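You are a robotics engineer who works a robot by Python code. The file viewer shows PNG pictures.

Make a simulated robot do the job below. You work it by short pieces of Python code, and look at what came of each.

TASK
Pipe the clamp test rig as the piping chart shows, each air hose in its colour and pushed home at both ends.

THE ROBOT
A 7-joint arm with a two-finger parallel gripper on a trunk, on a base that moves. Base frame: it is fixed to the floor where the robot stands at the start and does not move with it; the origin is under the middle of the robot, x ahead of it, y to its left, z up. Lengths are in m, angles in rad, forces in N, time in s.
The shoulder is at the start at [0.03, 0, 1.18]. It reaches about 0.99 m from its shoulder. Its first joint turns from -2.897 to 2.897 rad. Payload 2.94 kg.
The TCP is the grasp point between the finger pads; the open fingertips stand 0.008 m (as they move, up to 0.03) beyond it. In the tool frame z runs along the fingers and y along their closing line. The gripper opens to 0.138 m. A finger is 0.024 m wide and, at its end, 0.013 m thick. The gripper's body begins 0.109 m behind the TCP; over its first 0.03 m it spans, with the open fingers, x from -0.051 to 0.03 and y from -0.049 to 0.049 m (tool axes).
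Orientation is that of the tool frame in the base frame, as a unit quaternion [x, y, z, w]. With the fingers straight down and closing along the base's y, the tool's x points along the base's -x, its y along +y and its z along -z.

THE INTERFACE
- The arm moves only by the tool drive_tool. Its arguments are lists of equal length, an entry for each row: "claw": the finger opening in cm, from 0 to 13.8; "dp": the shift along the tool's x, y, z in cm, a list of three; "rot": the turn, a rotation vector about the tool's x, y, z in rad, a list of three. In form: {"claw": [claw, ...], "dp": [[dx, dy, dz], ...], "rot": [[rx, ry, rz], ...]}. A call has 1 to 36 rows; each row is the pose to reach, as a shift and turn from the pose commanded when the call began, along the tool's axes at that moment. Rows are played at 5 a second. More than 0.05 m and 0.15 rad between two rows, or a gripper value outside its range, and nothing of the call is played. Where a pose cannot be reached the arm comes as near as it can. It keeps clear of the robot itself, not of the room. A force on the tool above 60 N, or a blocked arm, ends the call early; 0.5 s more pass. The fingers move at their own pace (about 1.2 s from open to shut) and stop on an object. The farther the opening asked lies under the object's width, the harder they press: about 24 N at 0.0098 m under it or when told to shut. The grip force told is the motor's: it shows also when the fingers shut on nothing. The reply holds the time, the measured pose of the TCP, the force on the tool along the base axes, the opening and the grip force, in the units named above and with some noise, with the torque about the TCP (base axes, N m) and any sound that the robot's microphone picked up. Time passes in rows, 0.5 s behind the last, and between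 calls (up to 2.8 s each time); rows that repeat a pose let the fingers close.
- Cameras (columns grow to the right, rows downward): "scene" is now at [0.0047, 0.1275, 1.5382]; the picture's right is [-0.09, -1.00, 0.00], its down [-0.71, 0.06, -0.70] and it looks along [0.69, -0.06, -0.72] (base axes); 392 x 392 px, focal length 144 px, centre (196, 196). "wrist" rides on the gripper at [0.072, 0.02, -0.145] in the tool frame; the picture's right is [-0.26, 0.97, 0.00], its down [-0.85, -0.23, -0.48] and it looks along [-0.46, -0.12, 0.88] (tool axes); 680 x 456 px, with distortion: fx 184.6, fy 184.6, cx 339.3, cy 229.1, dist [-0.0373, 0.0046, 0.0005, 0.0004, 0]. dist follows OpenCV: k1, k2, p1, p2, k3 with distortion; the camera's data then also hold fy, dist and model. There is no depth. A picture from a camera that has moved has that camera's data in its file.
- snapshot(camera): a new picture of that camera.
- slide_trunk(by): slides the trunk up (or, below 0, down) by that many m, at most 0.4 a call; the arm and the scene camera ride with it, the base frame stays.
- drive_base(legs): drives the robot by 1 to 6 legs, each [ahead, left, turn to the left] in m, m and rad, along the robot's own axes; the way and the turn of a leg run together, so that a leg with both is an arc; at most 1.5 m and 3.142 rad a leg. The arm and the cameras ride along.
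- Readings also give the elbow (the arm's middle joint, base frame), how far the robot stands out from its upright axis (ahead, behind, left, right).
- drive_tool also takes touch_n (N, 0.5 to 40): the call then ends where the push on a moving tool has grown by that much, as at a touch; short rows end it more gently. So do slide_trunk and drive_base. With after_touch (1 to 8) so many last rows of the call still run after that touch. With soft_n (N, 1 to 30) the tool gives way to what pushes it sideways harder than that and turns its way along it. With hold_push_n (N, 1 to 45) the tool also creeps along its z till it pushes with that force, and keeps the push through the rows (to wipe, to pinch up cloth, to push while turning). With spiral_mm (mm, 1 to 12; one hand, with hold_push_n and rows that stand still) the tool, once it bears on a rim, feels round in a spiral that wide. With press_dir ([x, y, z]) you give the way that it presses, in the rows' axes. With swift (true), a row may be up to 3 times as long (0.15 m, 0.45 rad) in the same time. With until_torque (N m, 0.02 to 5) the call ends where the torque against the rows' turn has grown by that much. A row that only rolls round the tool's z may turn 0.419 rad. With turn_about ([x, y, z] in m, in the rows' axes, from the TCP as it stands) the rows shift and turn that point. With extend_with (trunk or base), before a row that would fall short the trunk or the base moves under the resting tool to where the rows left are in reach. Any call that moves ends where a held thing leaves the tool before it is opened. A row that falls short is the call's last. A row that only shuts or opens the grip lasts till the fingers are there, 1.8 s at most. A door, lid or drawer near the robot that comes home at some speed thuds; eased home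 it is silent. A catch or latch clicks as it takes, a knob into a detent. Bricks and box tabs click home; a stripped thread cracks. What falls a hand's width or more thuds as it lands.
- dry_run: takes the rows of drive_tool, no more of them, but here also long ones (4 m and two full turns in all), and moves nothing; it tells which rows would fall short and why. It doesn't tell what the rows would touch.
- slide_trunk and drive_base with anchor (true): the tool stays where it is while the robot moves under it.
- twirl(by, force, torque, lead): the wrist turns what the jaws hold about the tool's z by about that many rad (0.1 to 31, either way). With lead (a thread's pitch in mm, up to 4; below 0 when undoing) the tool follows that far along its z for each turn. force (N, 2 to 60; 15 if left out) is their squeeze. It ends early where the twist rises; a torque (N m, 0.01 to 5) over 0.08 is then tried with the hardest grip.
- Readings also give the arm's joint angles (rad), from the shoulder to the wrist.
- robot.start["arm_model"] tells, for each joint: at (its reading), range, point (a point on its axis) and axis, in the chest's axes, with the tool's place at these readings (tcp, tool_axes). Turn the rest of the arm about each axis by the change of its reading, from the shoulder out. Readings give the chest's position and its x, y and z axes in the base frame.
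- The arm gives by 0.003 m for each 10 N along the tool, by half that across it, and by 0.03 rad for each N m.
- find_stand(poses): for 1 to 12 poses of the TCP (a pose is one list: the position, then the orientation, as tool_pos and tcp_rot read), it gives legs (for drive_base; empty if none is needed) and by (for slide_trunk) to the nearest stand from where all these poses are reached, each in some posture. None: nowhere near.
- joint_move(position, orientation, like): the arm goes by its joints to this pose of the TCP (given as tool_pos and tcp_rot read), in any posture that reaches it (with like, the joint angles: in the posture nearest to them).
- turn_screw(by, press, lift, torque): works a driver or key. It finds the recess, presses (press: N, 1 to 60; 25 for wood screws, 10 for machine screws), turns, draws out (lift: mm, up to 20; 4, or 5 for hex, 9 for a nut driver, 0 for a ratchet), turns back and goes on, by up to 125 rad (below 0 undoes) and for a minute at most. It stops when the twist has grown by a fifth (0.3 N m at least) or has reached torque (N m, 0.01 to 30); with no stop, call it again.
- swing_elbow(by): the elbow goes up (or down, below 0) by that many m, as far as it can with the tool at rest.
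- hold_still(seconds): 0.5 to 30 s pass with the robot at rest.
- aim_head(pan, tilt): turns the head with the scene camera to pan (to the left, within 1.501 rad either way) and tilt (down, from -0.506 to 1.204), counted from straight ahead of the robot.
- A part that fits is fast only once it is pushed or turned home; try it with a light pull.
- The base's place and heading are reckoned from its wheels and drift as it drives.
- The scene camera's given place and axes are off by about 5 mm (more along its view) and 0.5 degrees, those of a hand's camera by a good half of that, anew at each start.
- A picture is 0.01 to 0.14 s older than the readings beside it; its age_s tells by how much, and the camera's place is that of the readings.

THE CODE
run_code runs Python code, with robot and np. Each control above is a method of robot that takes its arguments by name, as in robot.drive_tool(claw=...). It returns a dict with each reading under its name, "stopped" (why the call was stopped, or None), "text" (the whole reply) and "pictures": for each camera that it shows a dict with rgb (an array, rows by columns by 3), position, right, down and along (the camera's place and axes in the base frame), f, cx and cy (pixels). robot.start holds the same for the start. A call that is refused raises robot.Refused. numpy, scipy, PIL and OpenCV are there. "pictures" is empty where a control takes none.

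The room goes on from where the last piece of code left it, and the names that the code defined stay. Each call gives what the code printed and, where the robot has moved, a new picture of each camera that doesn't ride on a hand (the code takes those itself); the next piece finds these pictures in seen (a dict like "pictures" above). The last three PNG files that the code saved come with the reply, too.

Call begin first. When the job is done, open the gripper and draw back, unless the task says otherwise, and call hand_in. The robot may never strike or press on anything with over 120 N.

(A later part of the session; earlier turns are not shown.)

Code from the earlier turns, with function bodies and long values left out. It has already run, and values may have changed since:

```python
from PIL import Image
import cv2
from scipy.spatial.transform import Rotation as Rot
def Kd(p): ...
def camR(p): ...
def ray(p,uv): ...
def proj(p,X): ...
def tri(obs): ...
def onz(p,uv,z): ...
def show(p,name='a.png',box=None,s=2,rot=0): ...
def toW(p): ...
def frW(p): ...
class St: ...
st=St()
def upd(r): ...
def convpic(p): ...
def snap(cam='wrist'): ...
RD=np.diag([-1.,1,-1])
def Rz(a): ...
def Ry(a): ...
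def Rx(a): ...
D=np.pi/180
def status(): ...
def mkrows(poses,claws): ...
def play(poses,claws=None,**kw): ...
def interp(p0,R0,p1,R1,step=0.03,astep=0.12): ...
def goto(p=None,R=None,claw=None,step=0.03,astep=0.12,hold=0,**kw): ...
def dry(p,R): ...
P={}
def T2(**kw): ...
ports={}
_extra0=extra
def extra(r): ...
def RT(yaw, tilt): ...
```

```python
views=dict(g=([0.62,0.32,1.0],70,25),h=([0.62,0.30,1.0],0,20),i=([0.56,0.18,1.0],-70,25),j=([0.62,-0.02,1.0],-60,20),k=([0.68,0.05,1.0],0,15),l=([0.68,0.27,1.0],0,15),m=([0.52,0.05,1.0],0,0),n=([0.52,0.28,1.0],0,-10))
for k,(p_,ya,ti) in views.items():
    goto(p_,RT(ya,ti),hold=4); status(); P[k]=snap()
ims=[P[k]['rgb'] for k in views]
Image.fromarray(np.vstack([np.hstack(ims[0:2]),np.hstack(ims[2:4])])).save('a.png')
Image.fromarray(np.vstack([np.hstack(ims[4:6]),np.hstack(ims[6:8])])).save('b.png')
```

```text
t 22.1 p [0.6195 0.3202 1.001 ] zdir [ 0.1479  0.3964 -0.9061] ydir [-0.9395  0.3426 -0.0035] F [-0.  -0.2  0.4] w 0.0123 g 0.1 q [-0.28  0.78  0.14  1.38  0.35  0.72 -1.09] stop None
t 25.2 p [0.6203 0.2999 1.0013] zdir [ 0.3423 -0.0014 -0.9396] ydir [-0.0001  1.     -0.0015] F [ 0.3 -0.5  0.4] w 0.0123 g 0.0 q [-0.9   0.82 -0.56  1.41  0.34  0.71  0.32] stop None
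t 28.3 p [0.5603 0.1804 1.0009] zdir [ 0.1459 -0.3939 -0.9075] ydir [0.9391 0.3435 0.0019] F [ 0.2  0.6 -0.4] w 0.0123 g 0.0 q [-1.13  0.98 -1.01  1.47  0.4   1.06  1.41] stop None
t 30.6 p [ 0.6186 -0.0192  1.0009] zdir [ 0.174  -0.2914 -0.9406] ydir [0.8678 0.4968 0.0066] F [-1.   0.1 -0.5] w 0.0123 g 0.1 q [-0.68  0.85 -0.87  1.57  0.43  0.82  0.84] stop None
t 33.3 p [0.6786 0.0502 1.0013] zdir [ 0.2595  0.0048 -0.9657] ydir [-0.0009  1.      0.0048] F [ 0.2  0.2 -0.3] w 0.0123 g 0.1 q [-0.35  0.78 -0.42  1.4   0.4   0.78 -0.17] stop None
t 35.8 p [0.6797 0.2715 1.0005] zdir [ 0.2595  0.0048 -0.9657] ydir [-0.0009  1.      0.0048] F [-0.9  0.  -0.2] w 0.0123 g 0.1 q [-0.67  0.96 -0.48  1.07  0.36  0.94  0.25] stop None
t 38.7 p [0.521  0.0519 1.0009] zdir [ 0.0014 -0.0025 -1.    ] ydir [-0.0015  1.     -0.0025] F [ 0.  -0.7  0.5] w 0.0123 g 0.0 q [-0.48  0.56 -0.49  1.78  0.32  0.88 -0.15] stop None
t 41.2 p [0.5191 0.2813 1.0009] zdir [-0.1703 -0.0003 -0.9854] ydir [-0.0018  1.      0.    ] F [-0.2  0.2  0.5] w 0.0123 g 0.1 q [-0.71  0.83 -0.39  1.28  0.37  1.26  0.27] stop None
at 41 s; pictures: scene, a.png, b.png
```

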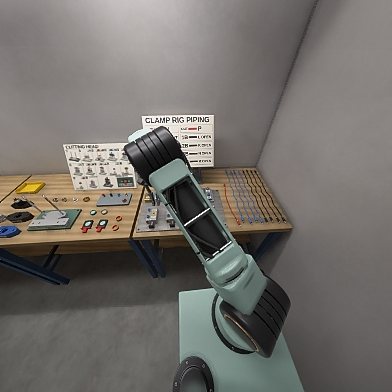

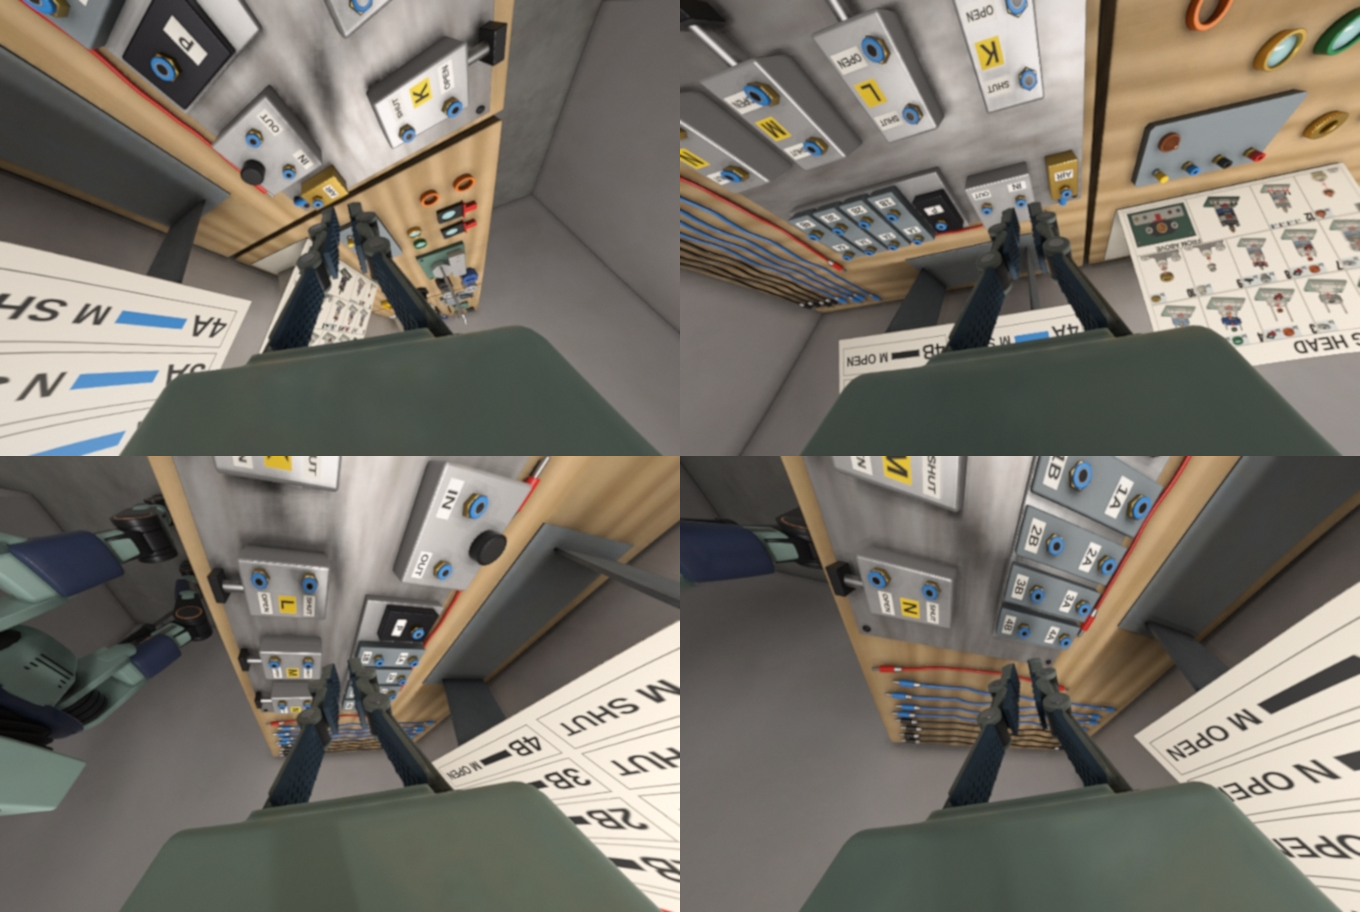

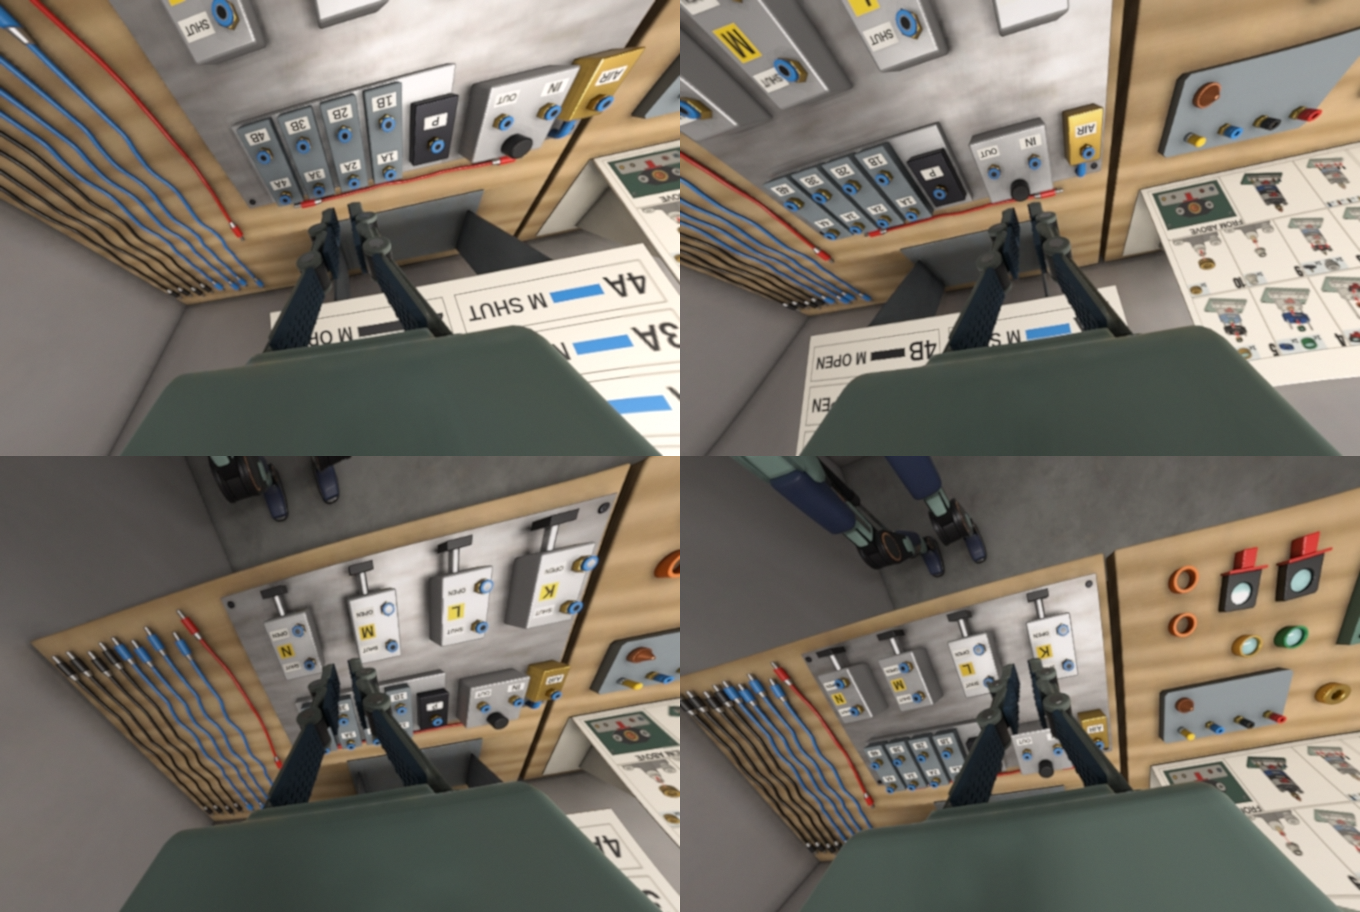

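```python
ports['A3']=np.array([0.692,0.0255,0.912])
PN=['NO','NS','MO','MS','LO','LS','KO','KS','B4','B3','B2','B1','A4','A3','A2','A1','P','OUT','IN','AIR']
def rect(p,C,e1,e2,half=(0.015,0.015),res=0.00025):
    a=np.arange(-half[0],half[0]+res/2,res); b=np.arange(-half[1],half[1]+res/2,res)
    A,B=np.meshgrid(a,b)
    X=np.array(C)+A[...,None]*np.array(e1)+B[...,None]*np.array(e2)
    uv=proj(p,X.reshape(-1,3)).reshape(A.shape+(2,)).astype(np.float32)
    c=(X-p['position'])@camR(p); bad=(c[...,2]<0.01)|(np.hypot(c[...,0],c[...,1])>3*c[...,2])
    uv[bad]=-100
    return cv2.remap(p['rgb'],uv[...,0],uv[...,1],cv2.INTER_CUBIC)
E1=np.array([0,-1.,0]);E2=np.array([-1.,0,0])
rows=[]
for n in ['NO','MS','LO','B4','B2','A3','P','IN','AIR']:
    rows.append(np.hstack([rect(P[k],ports[n],E1,E2) for k in 'aefghijklmn']))
Image.fromarray(np.vstack(rows)).save('a.png')
```

```text
at 41 s; pictures: a.png
```

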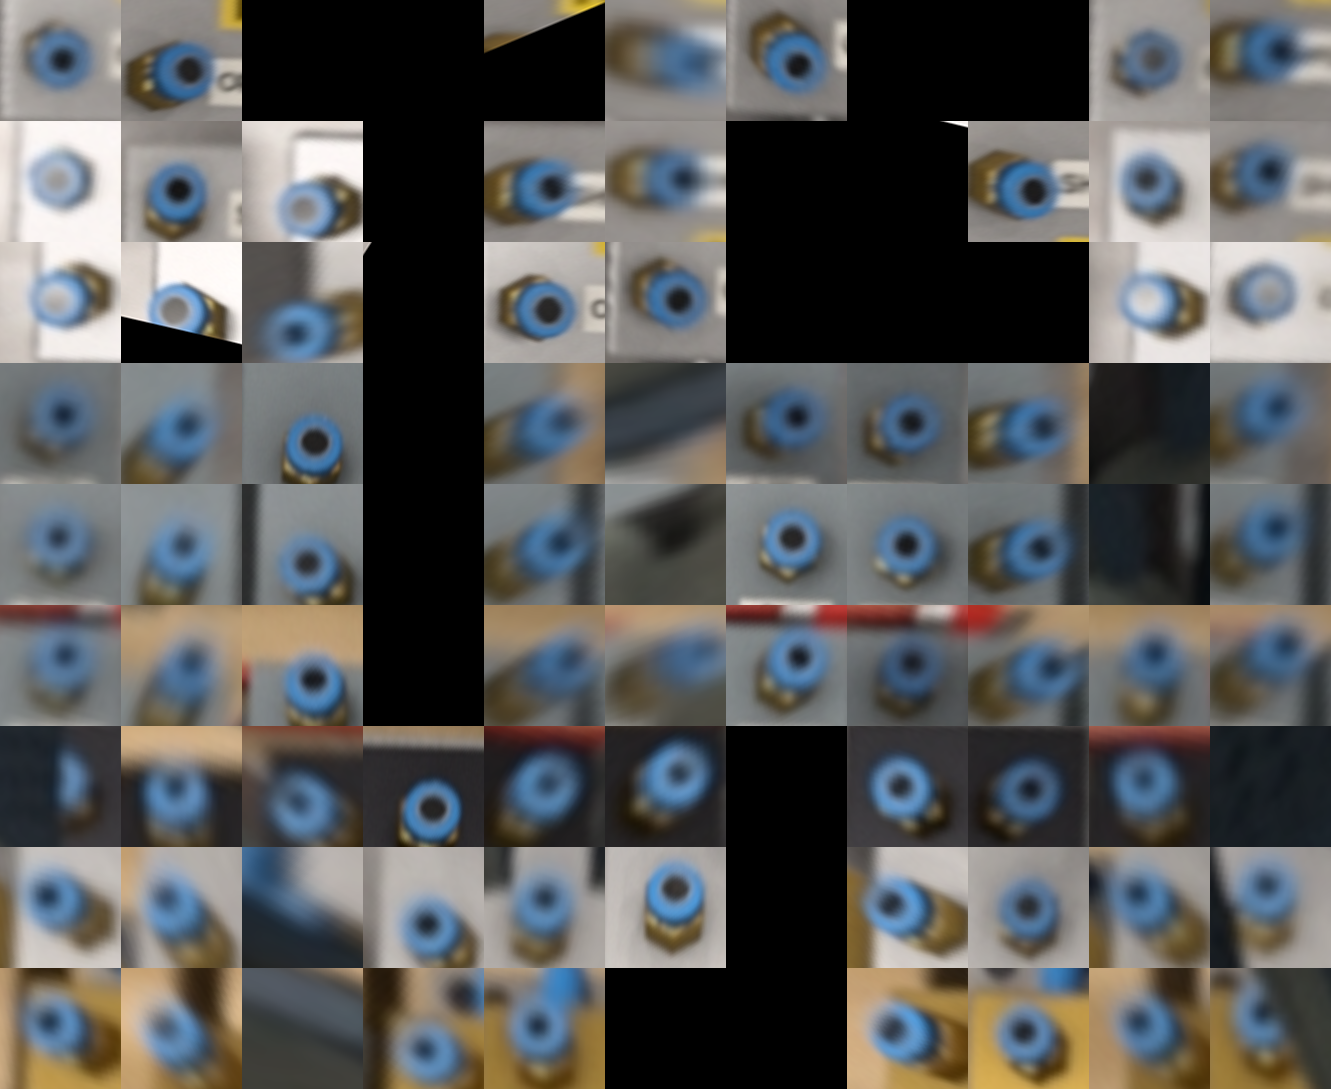

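```python
from scipy.optimize import least_squares
from scipy import ndimage as ndi
def findhole(p,C,search=0.010):
    res=0.00025; im=rect(p,C,E1,E2,half=(0.02,0.02)).astype(np.float32)
    bl=im[...,2]-im[...,0]
    yy,xx=np.mgrid[-26:27,-26:27]; rr=np.hypot(xx,yy)*res
    inner=(rr<0.003).astype(np.float32); inner/=inner.sum()
    ang=np.arctan2(yy,xx); secs=[]
    ring=((rr>0.004)&(rr<0.006))
    for k in range(8):
        m=(ring&(((ang+np.pi)/(2*np.pi)*8).astype(int)%8==k)).astype(np.float32); m/=m.sum(); secs.append(cv2.filter2D(bl,-1,m))
    secs=np.array(secs); inn=cv2.filter2D(bl,-1,inner)
    sc=secs.mean(0)-inn; mn=secs.min(0)-inn
    n=im.shape[0]//2; Y,X=np.mgrid[-n:n+1,-n:n+1]
    ok=(np.hypot(X,Y)*res<search)&(mn>0)
    if not ok.any(): return None
    sc2=np.where(ok,sc,-1e9); i,j=np.unravel_index(sc2.argmax(),sc.shape)
    if (im[i-22:i+23,j-22:j+23].sum(2)==0).any(): return None
    # refine on the blue channel when the hole is dark
    b=im[...,2]; rg=ring.astype(np.float32); rg/=rg.sum()
    sb=cv2.filter2D(b,-1,rg)-cv2.filter2D(b,-1,inner)
    if sb[i,j]>25:
        sub=sb[i-6:i+7,j-6:j+7]; a_,b_=np.unravel_index(sub.argmax(),sub.shape); i2,j2=i-6+a_,j-6+b_
    else: i2,j2=i,j
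    Xh=np.array(C)+(j2-n)*res*E1+(i2-n)*res*E2
    return proj(p,Xh)[0],sc[i,j],mn[i,j],Xh
obs=[]
for k,p in P.items():
    for n in PN:
        d=np.linalg.norm(ports[n]-p['position'])
        if d>0.36: continue
        h=findhole(p,ports[n])
        if h and h[1]>18 and h[2]>8: obs.append((k,n,h[0],h[1]))
print(len(obs))
def corr(p,c,e=None):
    q=dict(p); R=camR(p); Rn=R@Rot.from_rotvec(c[3:6]).as_matrix(); pos=p['position']+R@c[:3]
    if e is not None: Rn=Rot.from_rotvec(e[3:]).as_matrix()@Rn; pos=pos+e[:3]
    q['position']=pos; q['right'],q['down'],q['along']=Rn.T; return q
keys=list(P)
def resid(x,sp=0.0005,sr=0.002):
    c=x[:6]; X=x[6:66].reshape(-1,3); E=x[66:].reshape(-1,6); out=[]
    for ki,k in enumerate(keys):
        o=[a for a in obs if a[0]==k]
        if not o: continue
        q=corr(P[k],c,E[ki]); out.append(((proj(q,X[[PN.index(a[1]) for a in o]])-np.array([a[2] for a in o]))/0.25).ravel())
    out.append((E[:,:3]/sp).ravel()); out.append((E[:,3:]/sr).ravel()); out.append(c[:3]/0.004); out.append(c[3:]/0.006)
    return np.concatenate(out)
x0=np.concatenate([np.zeros(6),np.array([ports[n] for n in PN]).ravel(),np.zeros(6*len(keys))])
sol=least_squares(resid,x0,loss='soft_l1',x_scale=0.001)
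CAL=sol.x[:6]; print(CAL, np.sqrt(np.mean(resid(sol.x)[:2*len(obs)]**2))*.25)
cov=np.linalg.inv(sol.jac.T@sol.jac); print(np.sqrt(np.diag(cov))[:12])
print(sol.x[66:].reshape(-1,6)*1000)
for n,X in zip(PN,sol.x[6:66].reshape(-1,3)): print(n,X,sum(a[1]==n for a in obs))
```

```text
85
[-0.0049 -0.0047  0.0049 -0.0007  0.0018  0.0003] 0.9042044700792367
Traceback (most recent call last):
  File "code11", line 52, in <module>
    cov=np.linalg.inv(sol.jac.T@sol.jac); print(np.sqrt(np.diag(cov))[:12])
numpy.linalg.LinAlgError: Singular matrix
at 41 s; pictures: none, as the robot has not moved
```

```python
def redetect(Xs,CAL,E=None,search=0.005):
    o=[]
    for ki,k in enumerate(keys):
        q=corr(P[k],CAL,None if E is None else E[ki])
        for n,X in zip(PN,Xs):
            if np.linalg.norm(X-q['position'])>0.36: continue
            h=findhole(q,X,search)
            if h and h[1]>9 and h[2]>3: o.append((k,n,h[0],h[1]))
    return o
Xs=sol.x[6:66].reshape(-1,3).copy()
for n,X in zip(PN,Xs): print(n,X,sum(a[1]==n for a in obs))
rr=resid(sol.x)[:2*len(obs)].reshape(-1,2)*.25
for a,e in zip(obs,rr):
    if np.linalg.norm(e)>0.7: print(a[0],a[1],e,round(a[3]))
```

```text
NO [0.478  0.0051 0.9127] 6
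NS [0.524  0.0037 0.9131] 5
MO [0.4814 0.1155 0.9128] 6
MS [0.5274 0.1141 0.9131] 8
LO [0.4849 0.2255 0.9127] 7
LS [0.531  0.2241 0.9133] 8
KO [0.4883 0.3356 0.9131] 4
KS [0.5345 0.3343 0.9133] 5
B4 [ 0.6292 -0.0224  0.9089] 4
B3 [0.6307 0.0233 0.9088] 3
B2 [0.6322 0.0694 0.9089] 4
B1 [0.6337 0.1154 0.9091] 4
A4 [ 0.6772 -0.0229  0.92  ] 2
A3 [0.6888 0.0215 0.9089] 3
A2 [0.6898 0.0676 0.9096] 2
A1 [0.6909 0.1134 0.9103] 2
P [0.6714 0.1694 0.9091] 4
OUT [0.6659 0.2447 0.9094] 4
IN [0.6676 0.2948 0.9092] 4
AIR [0.7984 0.5171 1.004 ] 0
i MS [0.5606 6.8043] 28
j A4 [0.2732 9.5053] 36
at 41 s; pictures: none, as the robot has not moved
```

```python
Xs[PN.index('A4')]=[0.6873,-0.0243,0.909]; Xs[PN.index('AIR')]=[0.676,0.359,0.904]
for it in range(2):
    obs=redetect(Xs,CAL,search=0.004)
    x0=np.concatenate([CAL,Xs.ravel(),np.zeros(6*len(keys))])
    def resid2(x): return np.concatenate([resid(x),(x[6:66]-x0[6:66])/0.05])
    sol=least_squares(resid2,x0,loss='soft_l1',x_scale=0.001)
    CAL=sol.x[:6].copy(); Xs=sol.x[6:66].reshape(-1,3).copy()
    rr=resid(sol.x)[:2*len(obs)].reshape(-1,2)*.25
    print(len(obs),CAL,np.sqrt((rr**2).mean()))
for a,e in zip(obs,rr):
    if np.linalg.norm(e)>0.5: print(a[0],a[1],e,round(a[3]))
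cov=np.linalg.inv(sol.jac.T@sol.jac); print(np.sqrt(np.diag(cov))[:12])
print(sol.x[66:].reshape(-1,6)*1000)
for n,X in zip(PN,Xs): print(n,X,sum(a[1]==n for a in obs))
rows=[]
for n in ['NO','MS','LO','B4','B2','A3','P','IN','AIR']:
    rows.append(np.hstack([rect(corr(P[k],CAL),Xs[PN.index(n)],E1,E2) for k in 'aefghijklmn']))
Image.fromarray(np.vstack(rows)).save('a.png')
```

```text
91 [-0.0047 -0.004   0.0052  0.0022  0.0009  0.0003] 0.09236232899967027
90 [-0.0048 -0.0037  0.0051  0.0029  0.0013  0.0004] 0.10133086781949478
[0.0004 0.001  0.0008 0.0024 0.0016 0.0015 0.0005 0.0004 0.0013 0.0005 0.0004 0.0012]
[[-0.0916  0.021  -0.3479  0.4314  1.1566 -0.0268]
 [ 0.4409  0.1677  0.0726  0.5242 -2.2316 -0.186 ]
 [-0.0845 -0.0197  0.3395  0.743  -0.2105  0.4554]
 [ 0.1746 -0.0051 -0.042  -0.1028 -1.4989  0.3249]
 [-0.2635 -0.0048  0.3967 -0.6957  0.2335  0.3308]
 [ 0.1417  0.0547 -0.6412 -0.5495 -0.2071 -0.9502]
 [ 0.3427  0.1404 -0.077   0.0846 -1.0103 -0.8883]
 [-0.303  -0.0668 -0.1008 -0.3639  0.9019 -0.3776]
 [ 0.0672 -0.0898 -0.2019  0.1963  0.3035 -0.0058]
 [ 0.3028 -0.2988  0.207  -1.0886 -0.5177  0.9994]
 [-0.372   0.1714  0.0562  1.2562  0.8776 -0.8457]
 [-0.0094  0.0461  0.1887  0.3963 -0.504   0.5596]
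 [ 0.1046  0.1821  0.0165  1.691  -0.0023  0.0123]
 [-0.5471 -0.3909 -0.0203 -1.7891  2.3484 -0.0793]]
NO [0.4781 0.0053 0.9136] 6
NS [0.5241 0.0038 0.9135] 6
MO [0.4815 0.1154 0.9135] 7
MS [0.5275 0.1141 0.9137] 7
LO [0.485  0.2255 0.9132] 7
LS [0.5311 0.2241 0.9137] 8
KO [0.4885 0.3355 0.9138] 4
KS [0.5345 0.3342 0.9139] 5
B4 [ 0.6292 -0.0225  0.9095] 4
B3 [0.6306 0.0234 0.9095] 5
B2 [0.6323 0.0694 0.9091] 5
B1 [0.6338 0.1154 0.9094] 5
A4 [ 0.687  -0.0245  0.9095] 1
A3 [0.6887 0.0216 0.9094] 3
A2 [0.6906 0.0675 0.9085] 2
A1 [0.6927 0.1139 0.9078] 2
P [0.6715 0.1693 0.9092] 4
OUT [0.6658 0.2446 0.9099] 4
IN [0.6676 0.2946 0.9096] 4
AIR [0.6754 0.3594 0.9039] 1
at 41 s; pictures: a.png
```

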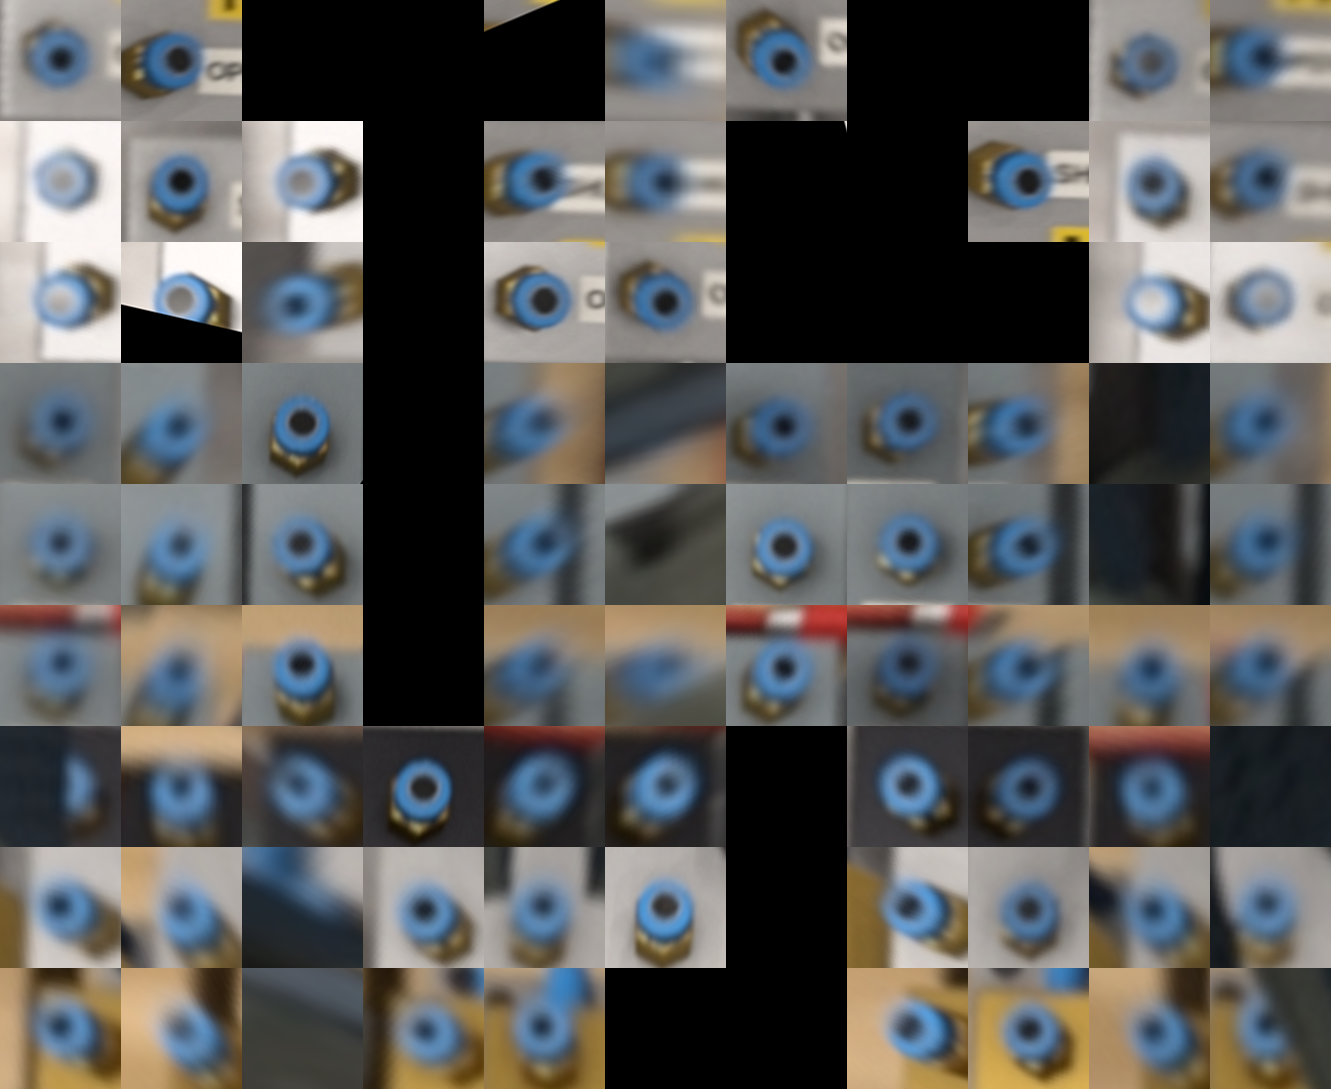

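```python
PORT={n:X.copy() for n,X in zip(PN,Xs)}
for i in '1234':
    PORT['B'+i][2]=0.9094; PORT['A'+i]=PORT['B'+i]+np.array([0.058,-0.0018,0])
_snap0=snap
def snap(cam='wrist'):
    p=_snap0(cam)
    return corr(p,CAL) if cam=='wrist' else p
def toolcam(p):
    q=dict(p); q['position']=p['tR'].T@(p['position']-p['tp'])
    for k in('right','down','along'): q[k]=p['tR'].T@p[k]
    return q
tc=[toolcam(corr(P[k],CAL)) for k in keys]
print(np.array([t['position'] for t in tc]).round(4)); print(np.array([t['along'] for t in tc]).round(4))
TC=dict(tc[0]); 
for k in('position','right','down','along'): TC[k]=np.mean([t[k] for t in tc],0)
def overlay(p,pts,box,s,name,col=(255,0,0),cam=None,lines=None):
    im=cv2.resize(np.ascontiguousarray(p['rgb'][box[1]:box[3],box[0]:box[2]]),None,fx=s,fy=s,interpolation=cv2.INTER_CUBIC)
    f=lambda X:(proj(cam or p,X)-box[:2]+.5)*s-.5
    if len(pts):
        for uv in f(pts): cv2.circle(im,tuple(np.round(uv).astype(int)),2,col,-1)
    for L in lines or []:
        cv2.polylines(im,[np.round(f(L)).astype(np.int32)],False,(0,255,0),1,cv2.LINE_AA)
    if name: Image.fromarray(im).save(name)
    return im
pts=[[x,y,z] for x in(-.012,.012) for y in(-.00615,.00615) for z in (0,0.01,0.02,0.03)]
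overlay(P['m'],pts,(290,180,400,300),9,'a.png',cam=TC)
pts=[[x,y,z] for x in(-.012,.012) for y in(-.069,.069) for z in (-0.012,-0.002,0.008)]
overlay(P['c'],pts,(210,170,510,300),4,'b.png',cam=TC)
```

```text
[[ 0.0746  0.0146 -0.1414]
 [ 0.0758  0.0158 -0.1402]
 [ 0.076   0.0156 -0.1369]
 [ 0.0765  0.0146 -0.1394]
 [ 0.074   0.0148 -0.1396]
 [ 0.0752  0.0153 -0.1411]
 [ 0.0757  0.0161 -0.1406]
 [ 0.0751  0.0163 -0.1404]
 [ 0.0747  0.0139 -0.1403]
 [ 0.0743  0.0151 -0.1386]
 [ 0.074   0.014  -0.1386]
 [ 0.0734  0.0139 -0.1402]
 [ 0.0763  0.0145 -0.1389]
 [ 0.0738  0.0152 -0.1392]]
[[-0.4576 -0.1223  0.8807]
 [-0.4579 -0.1229  0.8805]
 [-0.458  -0.121   0.8807]
 [-0.4566 -0.1239  0.881 ]
 [-0.4559 -0.1228  0.8815]
 [-0.4593 -0.1204  0.8801]
 [-0.4606 -0.1205  0.8794]
 [-0.4584 -0.1208  0.8805]
 [-0.4581 -0.1212  0.8806]
 [-0.4571 -0.126   0.8805]
 [-0.4579 -0.1224  0.8805]
 [-0.4567 -0.123   0.8811]
 [-0.4574 -0.1229  0.8808]
 [-0.4578 -0.1223  0.8806]]
at 41 s; pictures: a.png, b.png
```

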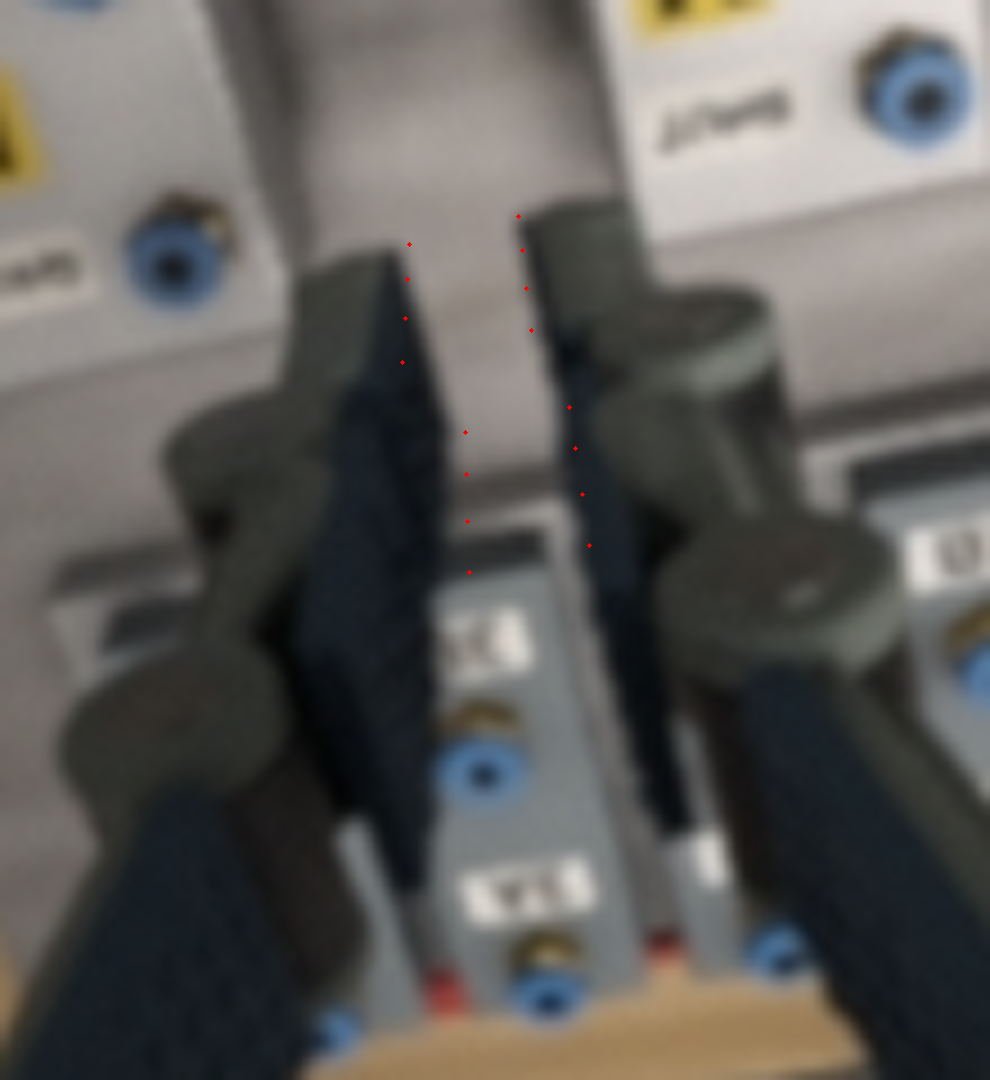

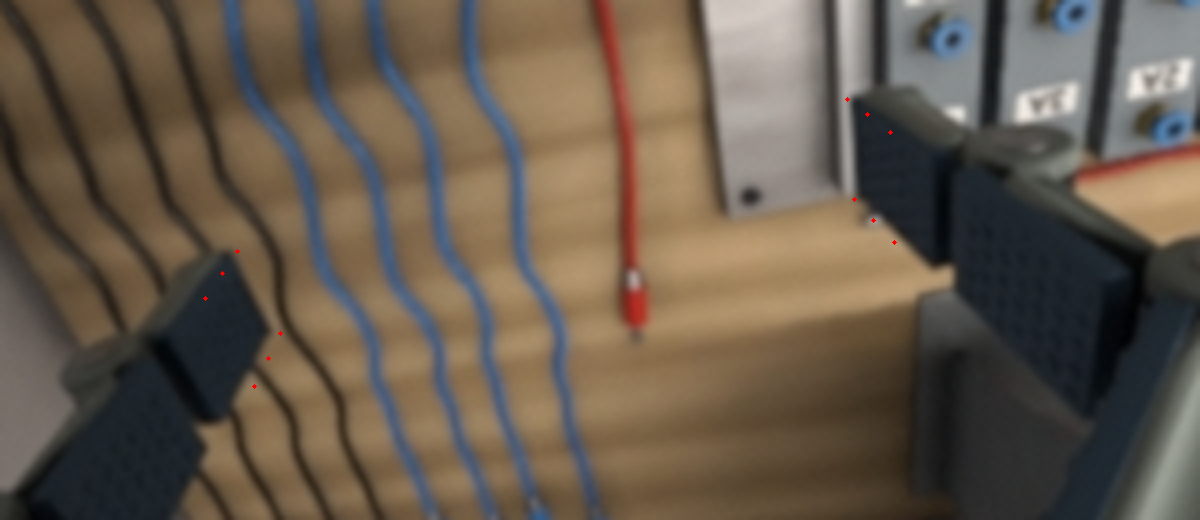

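```python
print(dry([0.46,-0.17,0.93],RT(0,-45)))
goto([0.50,-0.17,1.0],RT(0,0),claw=4,hold=2)
goto([0.50,-0.20,0.93],RT(0,0),hold=4); status(); P['o']=snap(); show(P['o'],'a.png')
goto([0.46,-0.17,0.93],RT(0,-45),hold=4); status(); P['p']=snap(); show(P['p'],'b.png')
```

```text
every row is in reach
t 46.4 p [ 0.5007 -0.1996  0.9293] zdir [ 0.0055  0.0046 -1.    ] ydir [-0.0015  1.      0.0046] F [-0.8 -0.8  0.1] w 0.0405 g 0.0 q [ 0.07  0.72 -0.45  1.74  0.44  0.78 -0.74] stop None
t 48.7 p [ 0.4596 -0.1682  0.9308] zdir [-0.7056 -0.0021 -0.7086] ydir [-0.001  1.    -0.002] F [-0.1  0.4 -0.4] w 0.0405 g 0.1 q [ 0.02  1.19 -0.5   1.06  0.18  1.7  -0.45] stop None
at 49 s; pictures: scene, a.png, b.png
```

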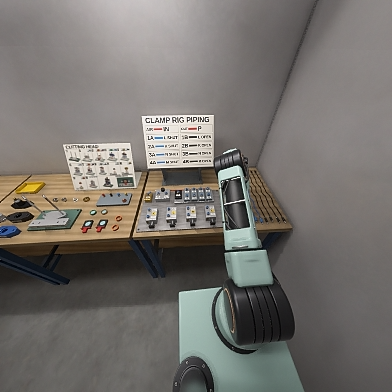

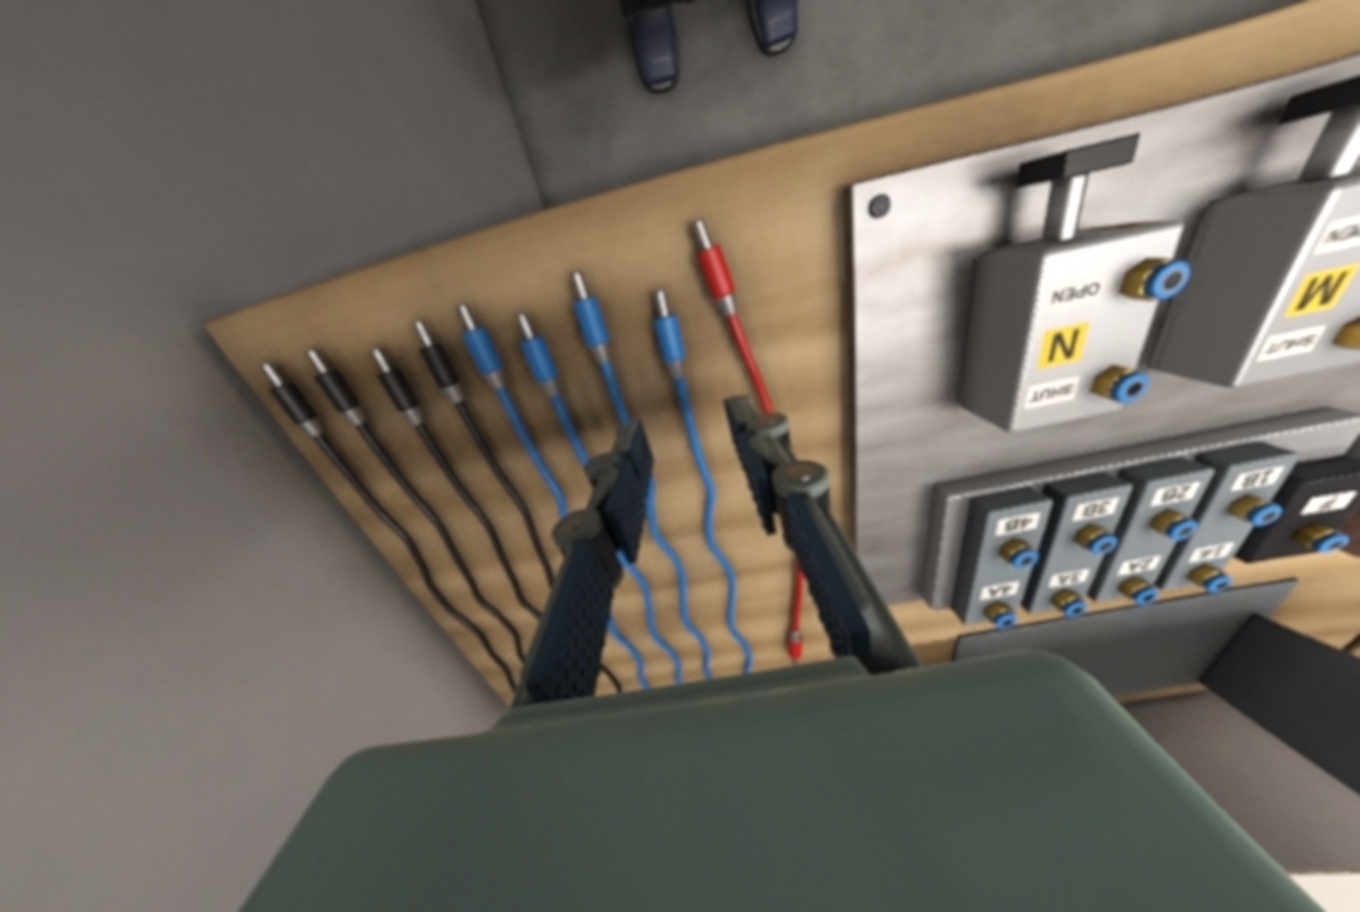

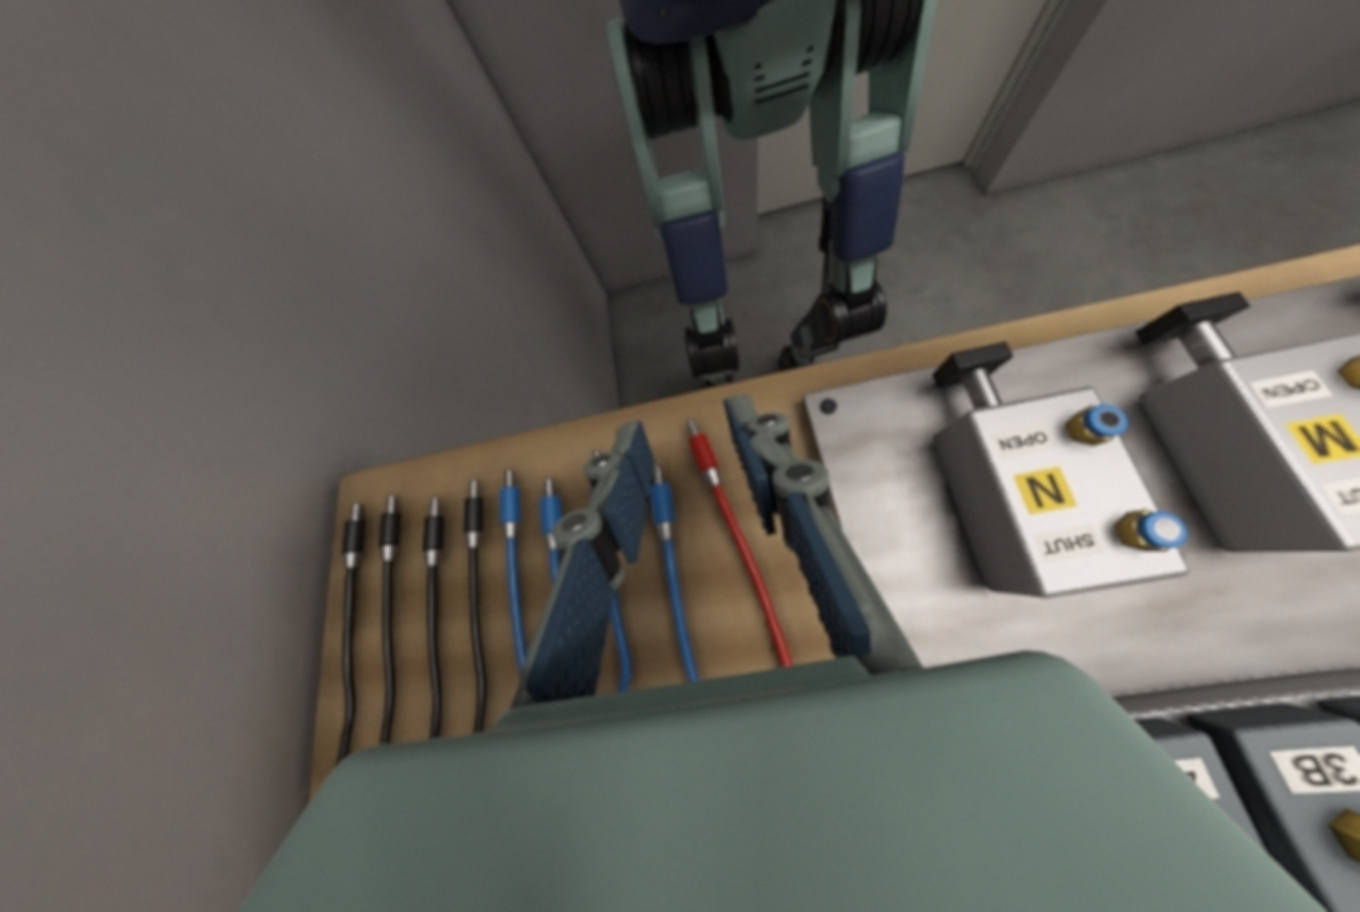

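```python
for k in keys: P[k]=corr(P[k],CAL)   # now all pictures are corrected
for n,o in dict(corner=dict(o=(205,325),c=(261,181),a=(57,271),d=(139,302),p=(343,477)),scr=dict(o=(879,206),p=(828,406),c=(756,66),a=(446,180),d=(529,218)),
 redtip=dict(o=(699,221),p=(692,421),c=(629,85),a=(346,197)),ferr=dict(o=(728,305),p=(712,478),c=(654,153),a=(384,250),d=(461,284)),
 k4f=dict(o=(312,428),p=(351,560),c=(338,268),a=(141,346)),
 corner2=dict(b=(303,688),c=(550,650),d=(458,682)),chart1=dict(a=(595,662),b=(353,697),c=(903,610),d=(672,682),e=(535,622)),chart2=dict(a=(1186,567),b=(848,631),d=(1236,591),e=(1015,533))).items():
    X,e=T2(**o); print(n,X,e.max().round(4))
def top(p,C,half=(0.1,0.1),res=0.0002,grid=0.01,lab=0.02,name='a.png',marks=()):
    im=rect(p,C,E1,E2,half,res).copy()
    H,Wd=im.shape[:2]
    def px(x,y): return int(round((C[1]-y+half[0])/res)),int(round((C[0]-x+half[1])/res))
    xs=np.arange(np.ceil((C[0]-half[1])/grid),np.floor((C[0]+half[1])/grid)+1)*grid
    ys=np.arange(np.ceil((C[1]-half[0])/grid),np.floor((C[1]+half[0])/grid)+1)*grid
    for x in xs:
        for y in ys: cv2.circle(im,px(x,y),1,(0,255,0),-1)
    for x in xs:
        if abs(x/lab-round(x/lab))<1e-3: cv2.putText(im,'%.2f'%x,(2,px(x,0)[1]+4),0,0.45,(255,255,0),1,cv2.LINE_AA)
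    for y in ys:
        if abs(y/lab-round(y/lab))<1e-3: cv2.putText(im,'%.2f'%y,(px(0,y)[0]-18,14),0,0.45,(255,255,0),1,cv2.LINE_AA)
    for m in marks: cv2.circle(im,px(m[0],m[1]),3,(255,0,255),1)
    if name: Image.fromarray(im).save(name)
    return im
top(P['o'],[0.45,-0.21,0.860],half=(0.08,0.05),res=0.00013);
```

```text
corner [ 0.3782 -0.462   0.8473] 0.0016
scr [ 0.425  -0.0859  0.863 ] 0.0008
redtip [ 0.4102 -0.169   0.8565] 0.0014
ferr [ 0.4506 -0.1634  0.8557] 0.0006
k4f [ 0.451  -0.4342  0.8569] 0.001
corner2 [ 0.9557 -0.4767  0.853 ] 0.0028
chart1 [ 0.7715 -0.0696  1.0141] 0.0021
chart2 [0.7865 0.3527 1.015 ] 0.0008
at 49 s; pictures: a.png
```

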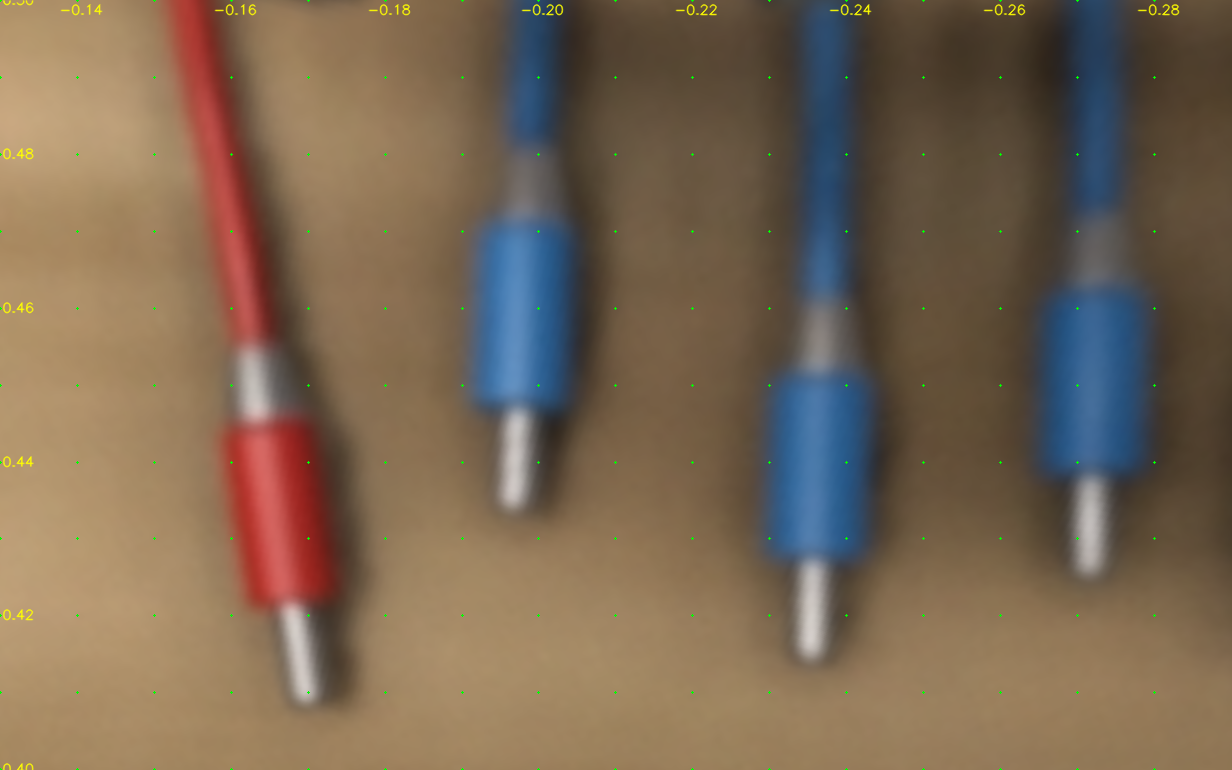

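```python
ZT=0.850; Z=np.array([0,0,1.]); TIPZ=0.0297
def unit(v): v=np.array(v,float); return v/np.linalg.norm(v)
def Rgrip(a,th=45,yaw=0,up=Z):
    a=Rz(yaw*D)@unit(a); u=unit(up-a*(up@a)); t=th*D
    z=a*np.cos(t)-u*np.sin(t); x=a*np.sin(t)+u*np.cos(t)
    return np.array([x,np.cross(z,x),z]).T
def pickpose(tip,a,th=45,yaw=0,back=0.029,depth=0.006):
    R=Rgrip(a,th,yaw); G=np.array(tip)-unit(a)*back
    u=R[:,0]*np.cos(th*D)-R[:,2]*np.sin(th*D)
    corner=G-u*depth
    return corner-R@np.array([-0.012,0,TIPZ]),R
def plugmodel(tip,a,p=None):
    # outline of a plug as seen from camera p
    a=unit(a); tip=np.array(tip); v=unit(tip-a*0.025-p['position']); n=unit(np.cross(a,v))
    prof=[(0,0.0022),(0.001,0.003),(0.014,0.003),(0.014,0.0065),(0.038,0.0065),(0.038,0.0045),(0.0475,0.0035)]
    L=[tip-a*s+n*r for s,r in prof]; Rr=[tip-a*s-n*r for s,r in prof]
    return [np.array(L[::-1]+Rr)]
def look(p,X,half=40,s=8,name='a.png',lines=None,pts=(),cam=None):
    uv=np.round(proj(cam or p,X)[0]).astype(int); H,Wd=p['rgb'].shape[:2]
    x0=int(np.clip(uv[0]-half,0,Wd-2*half)); y0=int(np.clip(uv[1]-half,0,H-2*half))
    return overlay(p,pts,(x0,y0,x0+2*half,y0+2*half),s,name,lines=lines,cam=cam)
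tip=np.array([0.4095,-0.1692,0.8565]); a=unit([-0.99,-0.145,0])
pp,RR=pickpose(tip,a)
goto(pp+Z*0.025,RR,claw=2.4,hold=4); status(); W=snap()
i1=look(W,tip-a*0.025,name=None,lines=plugmodel(tip,a,W),s=7); i2=look(P['o'],tip-a*0.025,name=None,lines=plugmodel(tip,a,P['o']),s=7)
Image.fromarray(np.hstack([i1,i2])).save('a.png')
```

```text
t 50.0 p [ 0.4497 -0.1619  0.9039] zdir [-0.6985 -0.1018 -0.7083] ydir [-0.1451  0.9894  0.0009] F [-0.4  0.4 -0.8] w 0.0246 g 0.0 q [-0.05  1.19 -0.51  1.17  0.14  1.58 -0.53] stop None
at 50 s; pictures: scene, a.png
```

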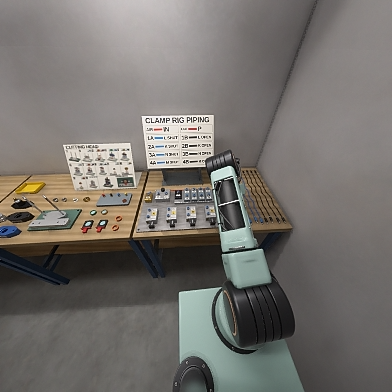

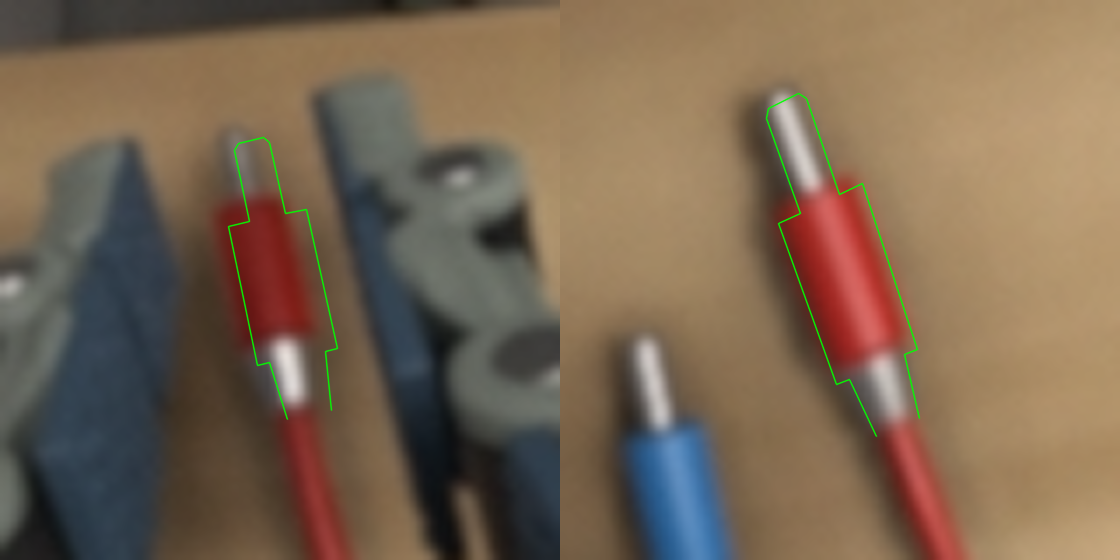

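```python
for i in range(5):
    r=upd(robot.hold_still(seconds=0.5)); W=snap(); W2=snap()
    print(st.p,W['position'],W2['position'],W['along'],W['right'],W['age_s'],st.r['robot x, y, heading'],st.r['chest position'])
print(st.cp, st.cp+st.cR@TC['position'])
i1=look(W,tip-a*0.025,name='a.png',lines=plugmodel(tip,a,W),s=7)
```

```text
[ 0.4498 -0.1619  0.904 ] [ 0.4924 -0.1416  1.056 ] [ 0.4924 -0.1416  1.056 ] [-0.2778 -0.1647 -0.9464] [ 0.0433  0.982  -0.1836] 0.047 [0.1157, -0.1859, 0.568] [0.1173, -0.1846, 1.1814]
[ 0.4498 -0.162   0.9039] [ 0.4924 -0.1416  1.056 ] [ 0.4924 -0.1416  1.056 ] [-0.2778 -0.1647 -0.9464] [ 0.0433  0.982  -0.1836] 0.023 [0.1157, -0.1859, 0.568] [0.1173, -0.1846, 1.1814]
[ 0.4498 -0.1619  0.9039] [ 0.4924 -0.1416  1.0559] [ 0.4924 -0.1416  1.0559] [-0.2778 -0.1647 -0.9464] [ 0.0433  0.982  -0.1836] 0.032 [0.1157, -0.1859, 0.568] [0.1173, -0.1846, 1.1814]
[ 0.4498 -0.1619  0.9039] [ 0.4924 -0.1416  1.0559] [ 0.4924 -0.1416  1.0559] [-0.2779 -0.1647 -0.9464] [ 0.0433  0.9821 -0.1836] 0.04 [0.1157, -0.1859, 0.568] [0.1173, -0.1846, 1.1814]
[ 0.4498 -0.1619  0.9039] [ 0.4924 -0.1416  1.056 ] [ 0.4924 -0.1416  1.056 ] [-0.2779 -0.1647 -0.9464] [ 0.0433  0.982  -0.1836] 0.049 [0.1157, -0.1859, 0.568] [0.1173, -0.1846, 1.1814]
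[ 0.4506 -0.1632  0.905 ] [ 0.4937 -0.1417  1.0567]
at 53 s; pictures: scene, a.png
```

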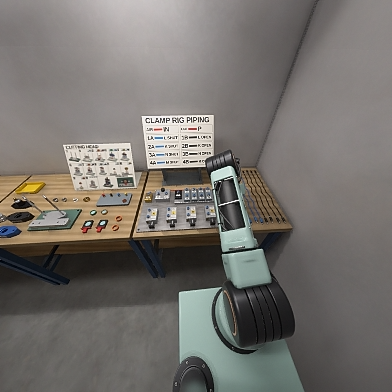

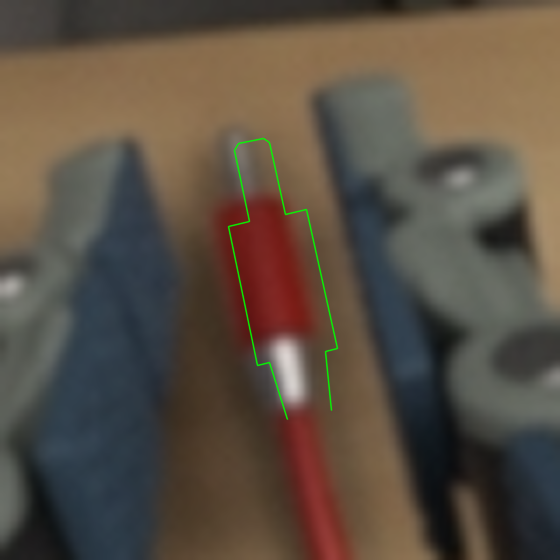

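```python
def portobs(p,names=None,search=0.005,maxd=0.36):
    o=[]
    for n in names or PN:
        X=PORT[n]
        if np.linalg.norm(X-p['position'])>maxd: continue
        h=findhole(p,X,search)
        if h and h[1]>9 and h[2]>3: o.append((n,h[0],h[3]-X))
    return o
for p_ in (P['o'],P['p'],W):
    print([(n,(d*1000).round(1)[:2].tolist()) for n,uv,d in portobs(p_)])
show(W,'a.png')
```

```text
[('NO', [-0.5, 0.7]), ('NS', [-0.5, 0.7])]
[('NO', [-0.2, 0.5]), ('NS', [-0.5, 0.5])]
[('NO', [-0.2, -1.0]), ('NS', [0.2, -1.0])]
at 53 s; pictures: a.png
```

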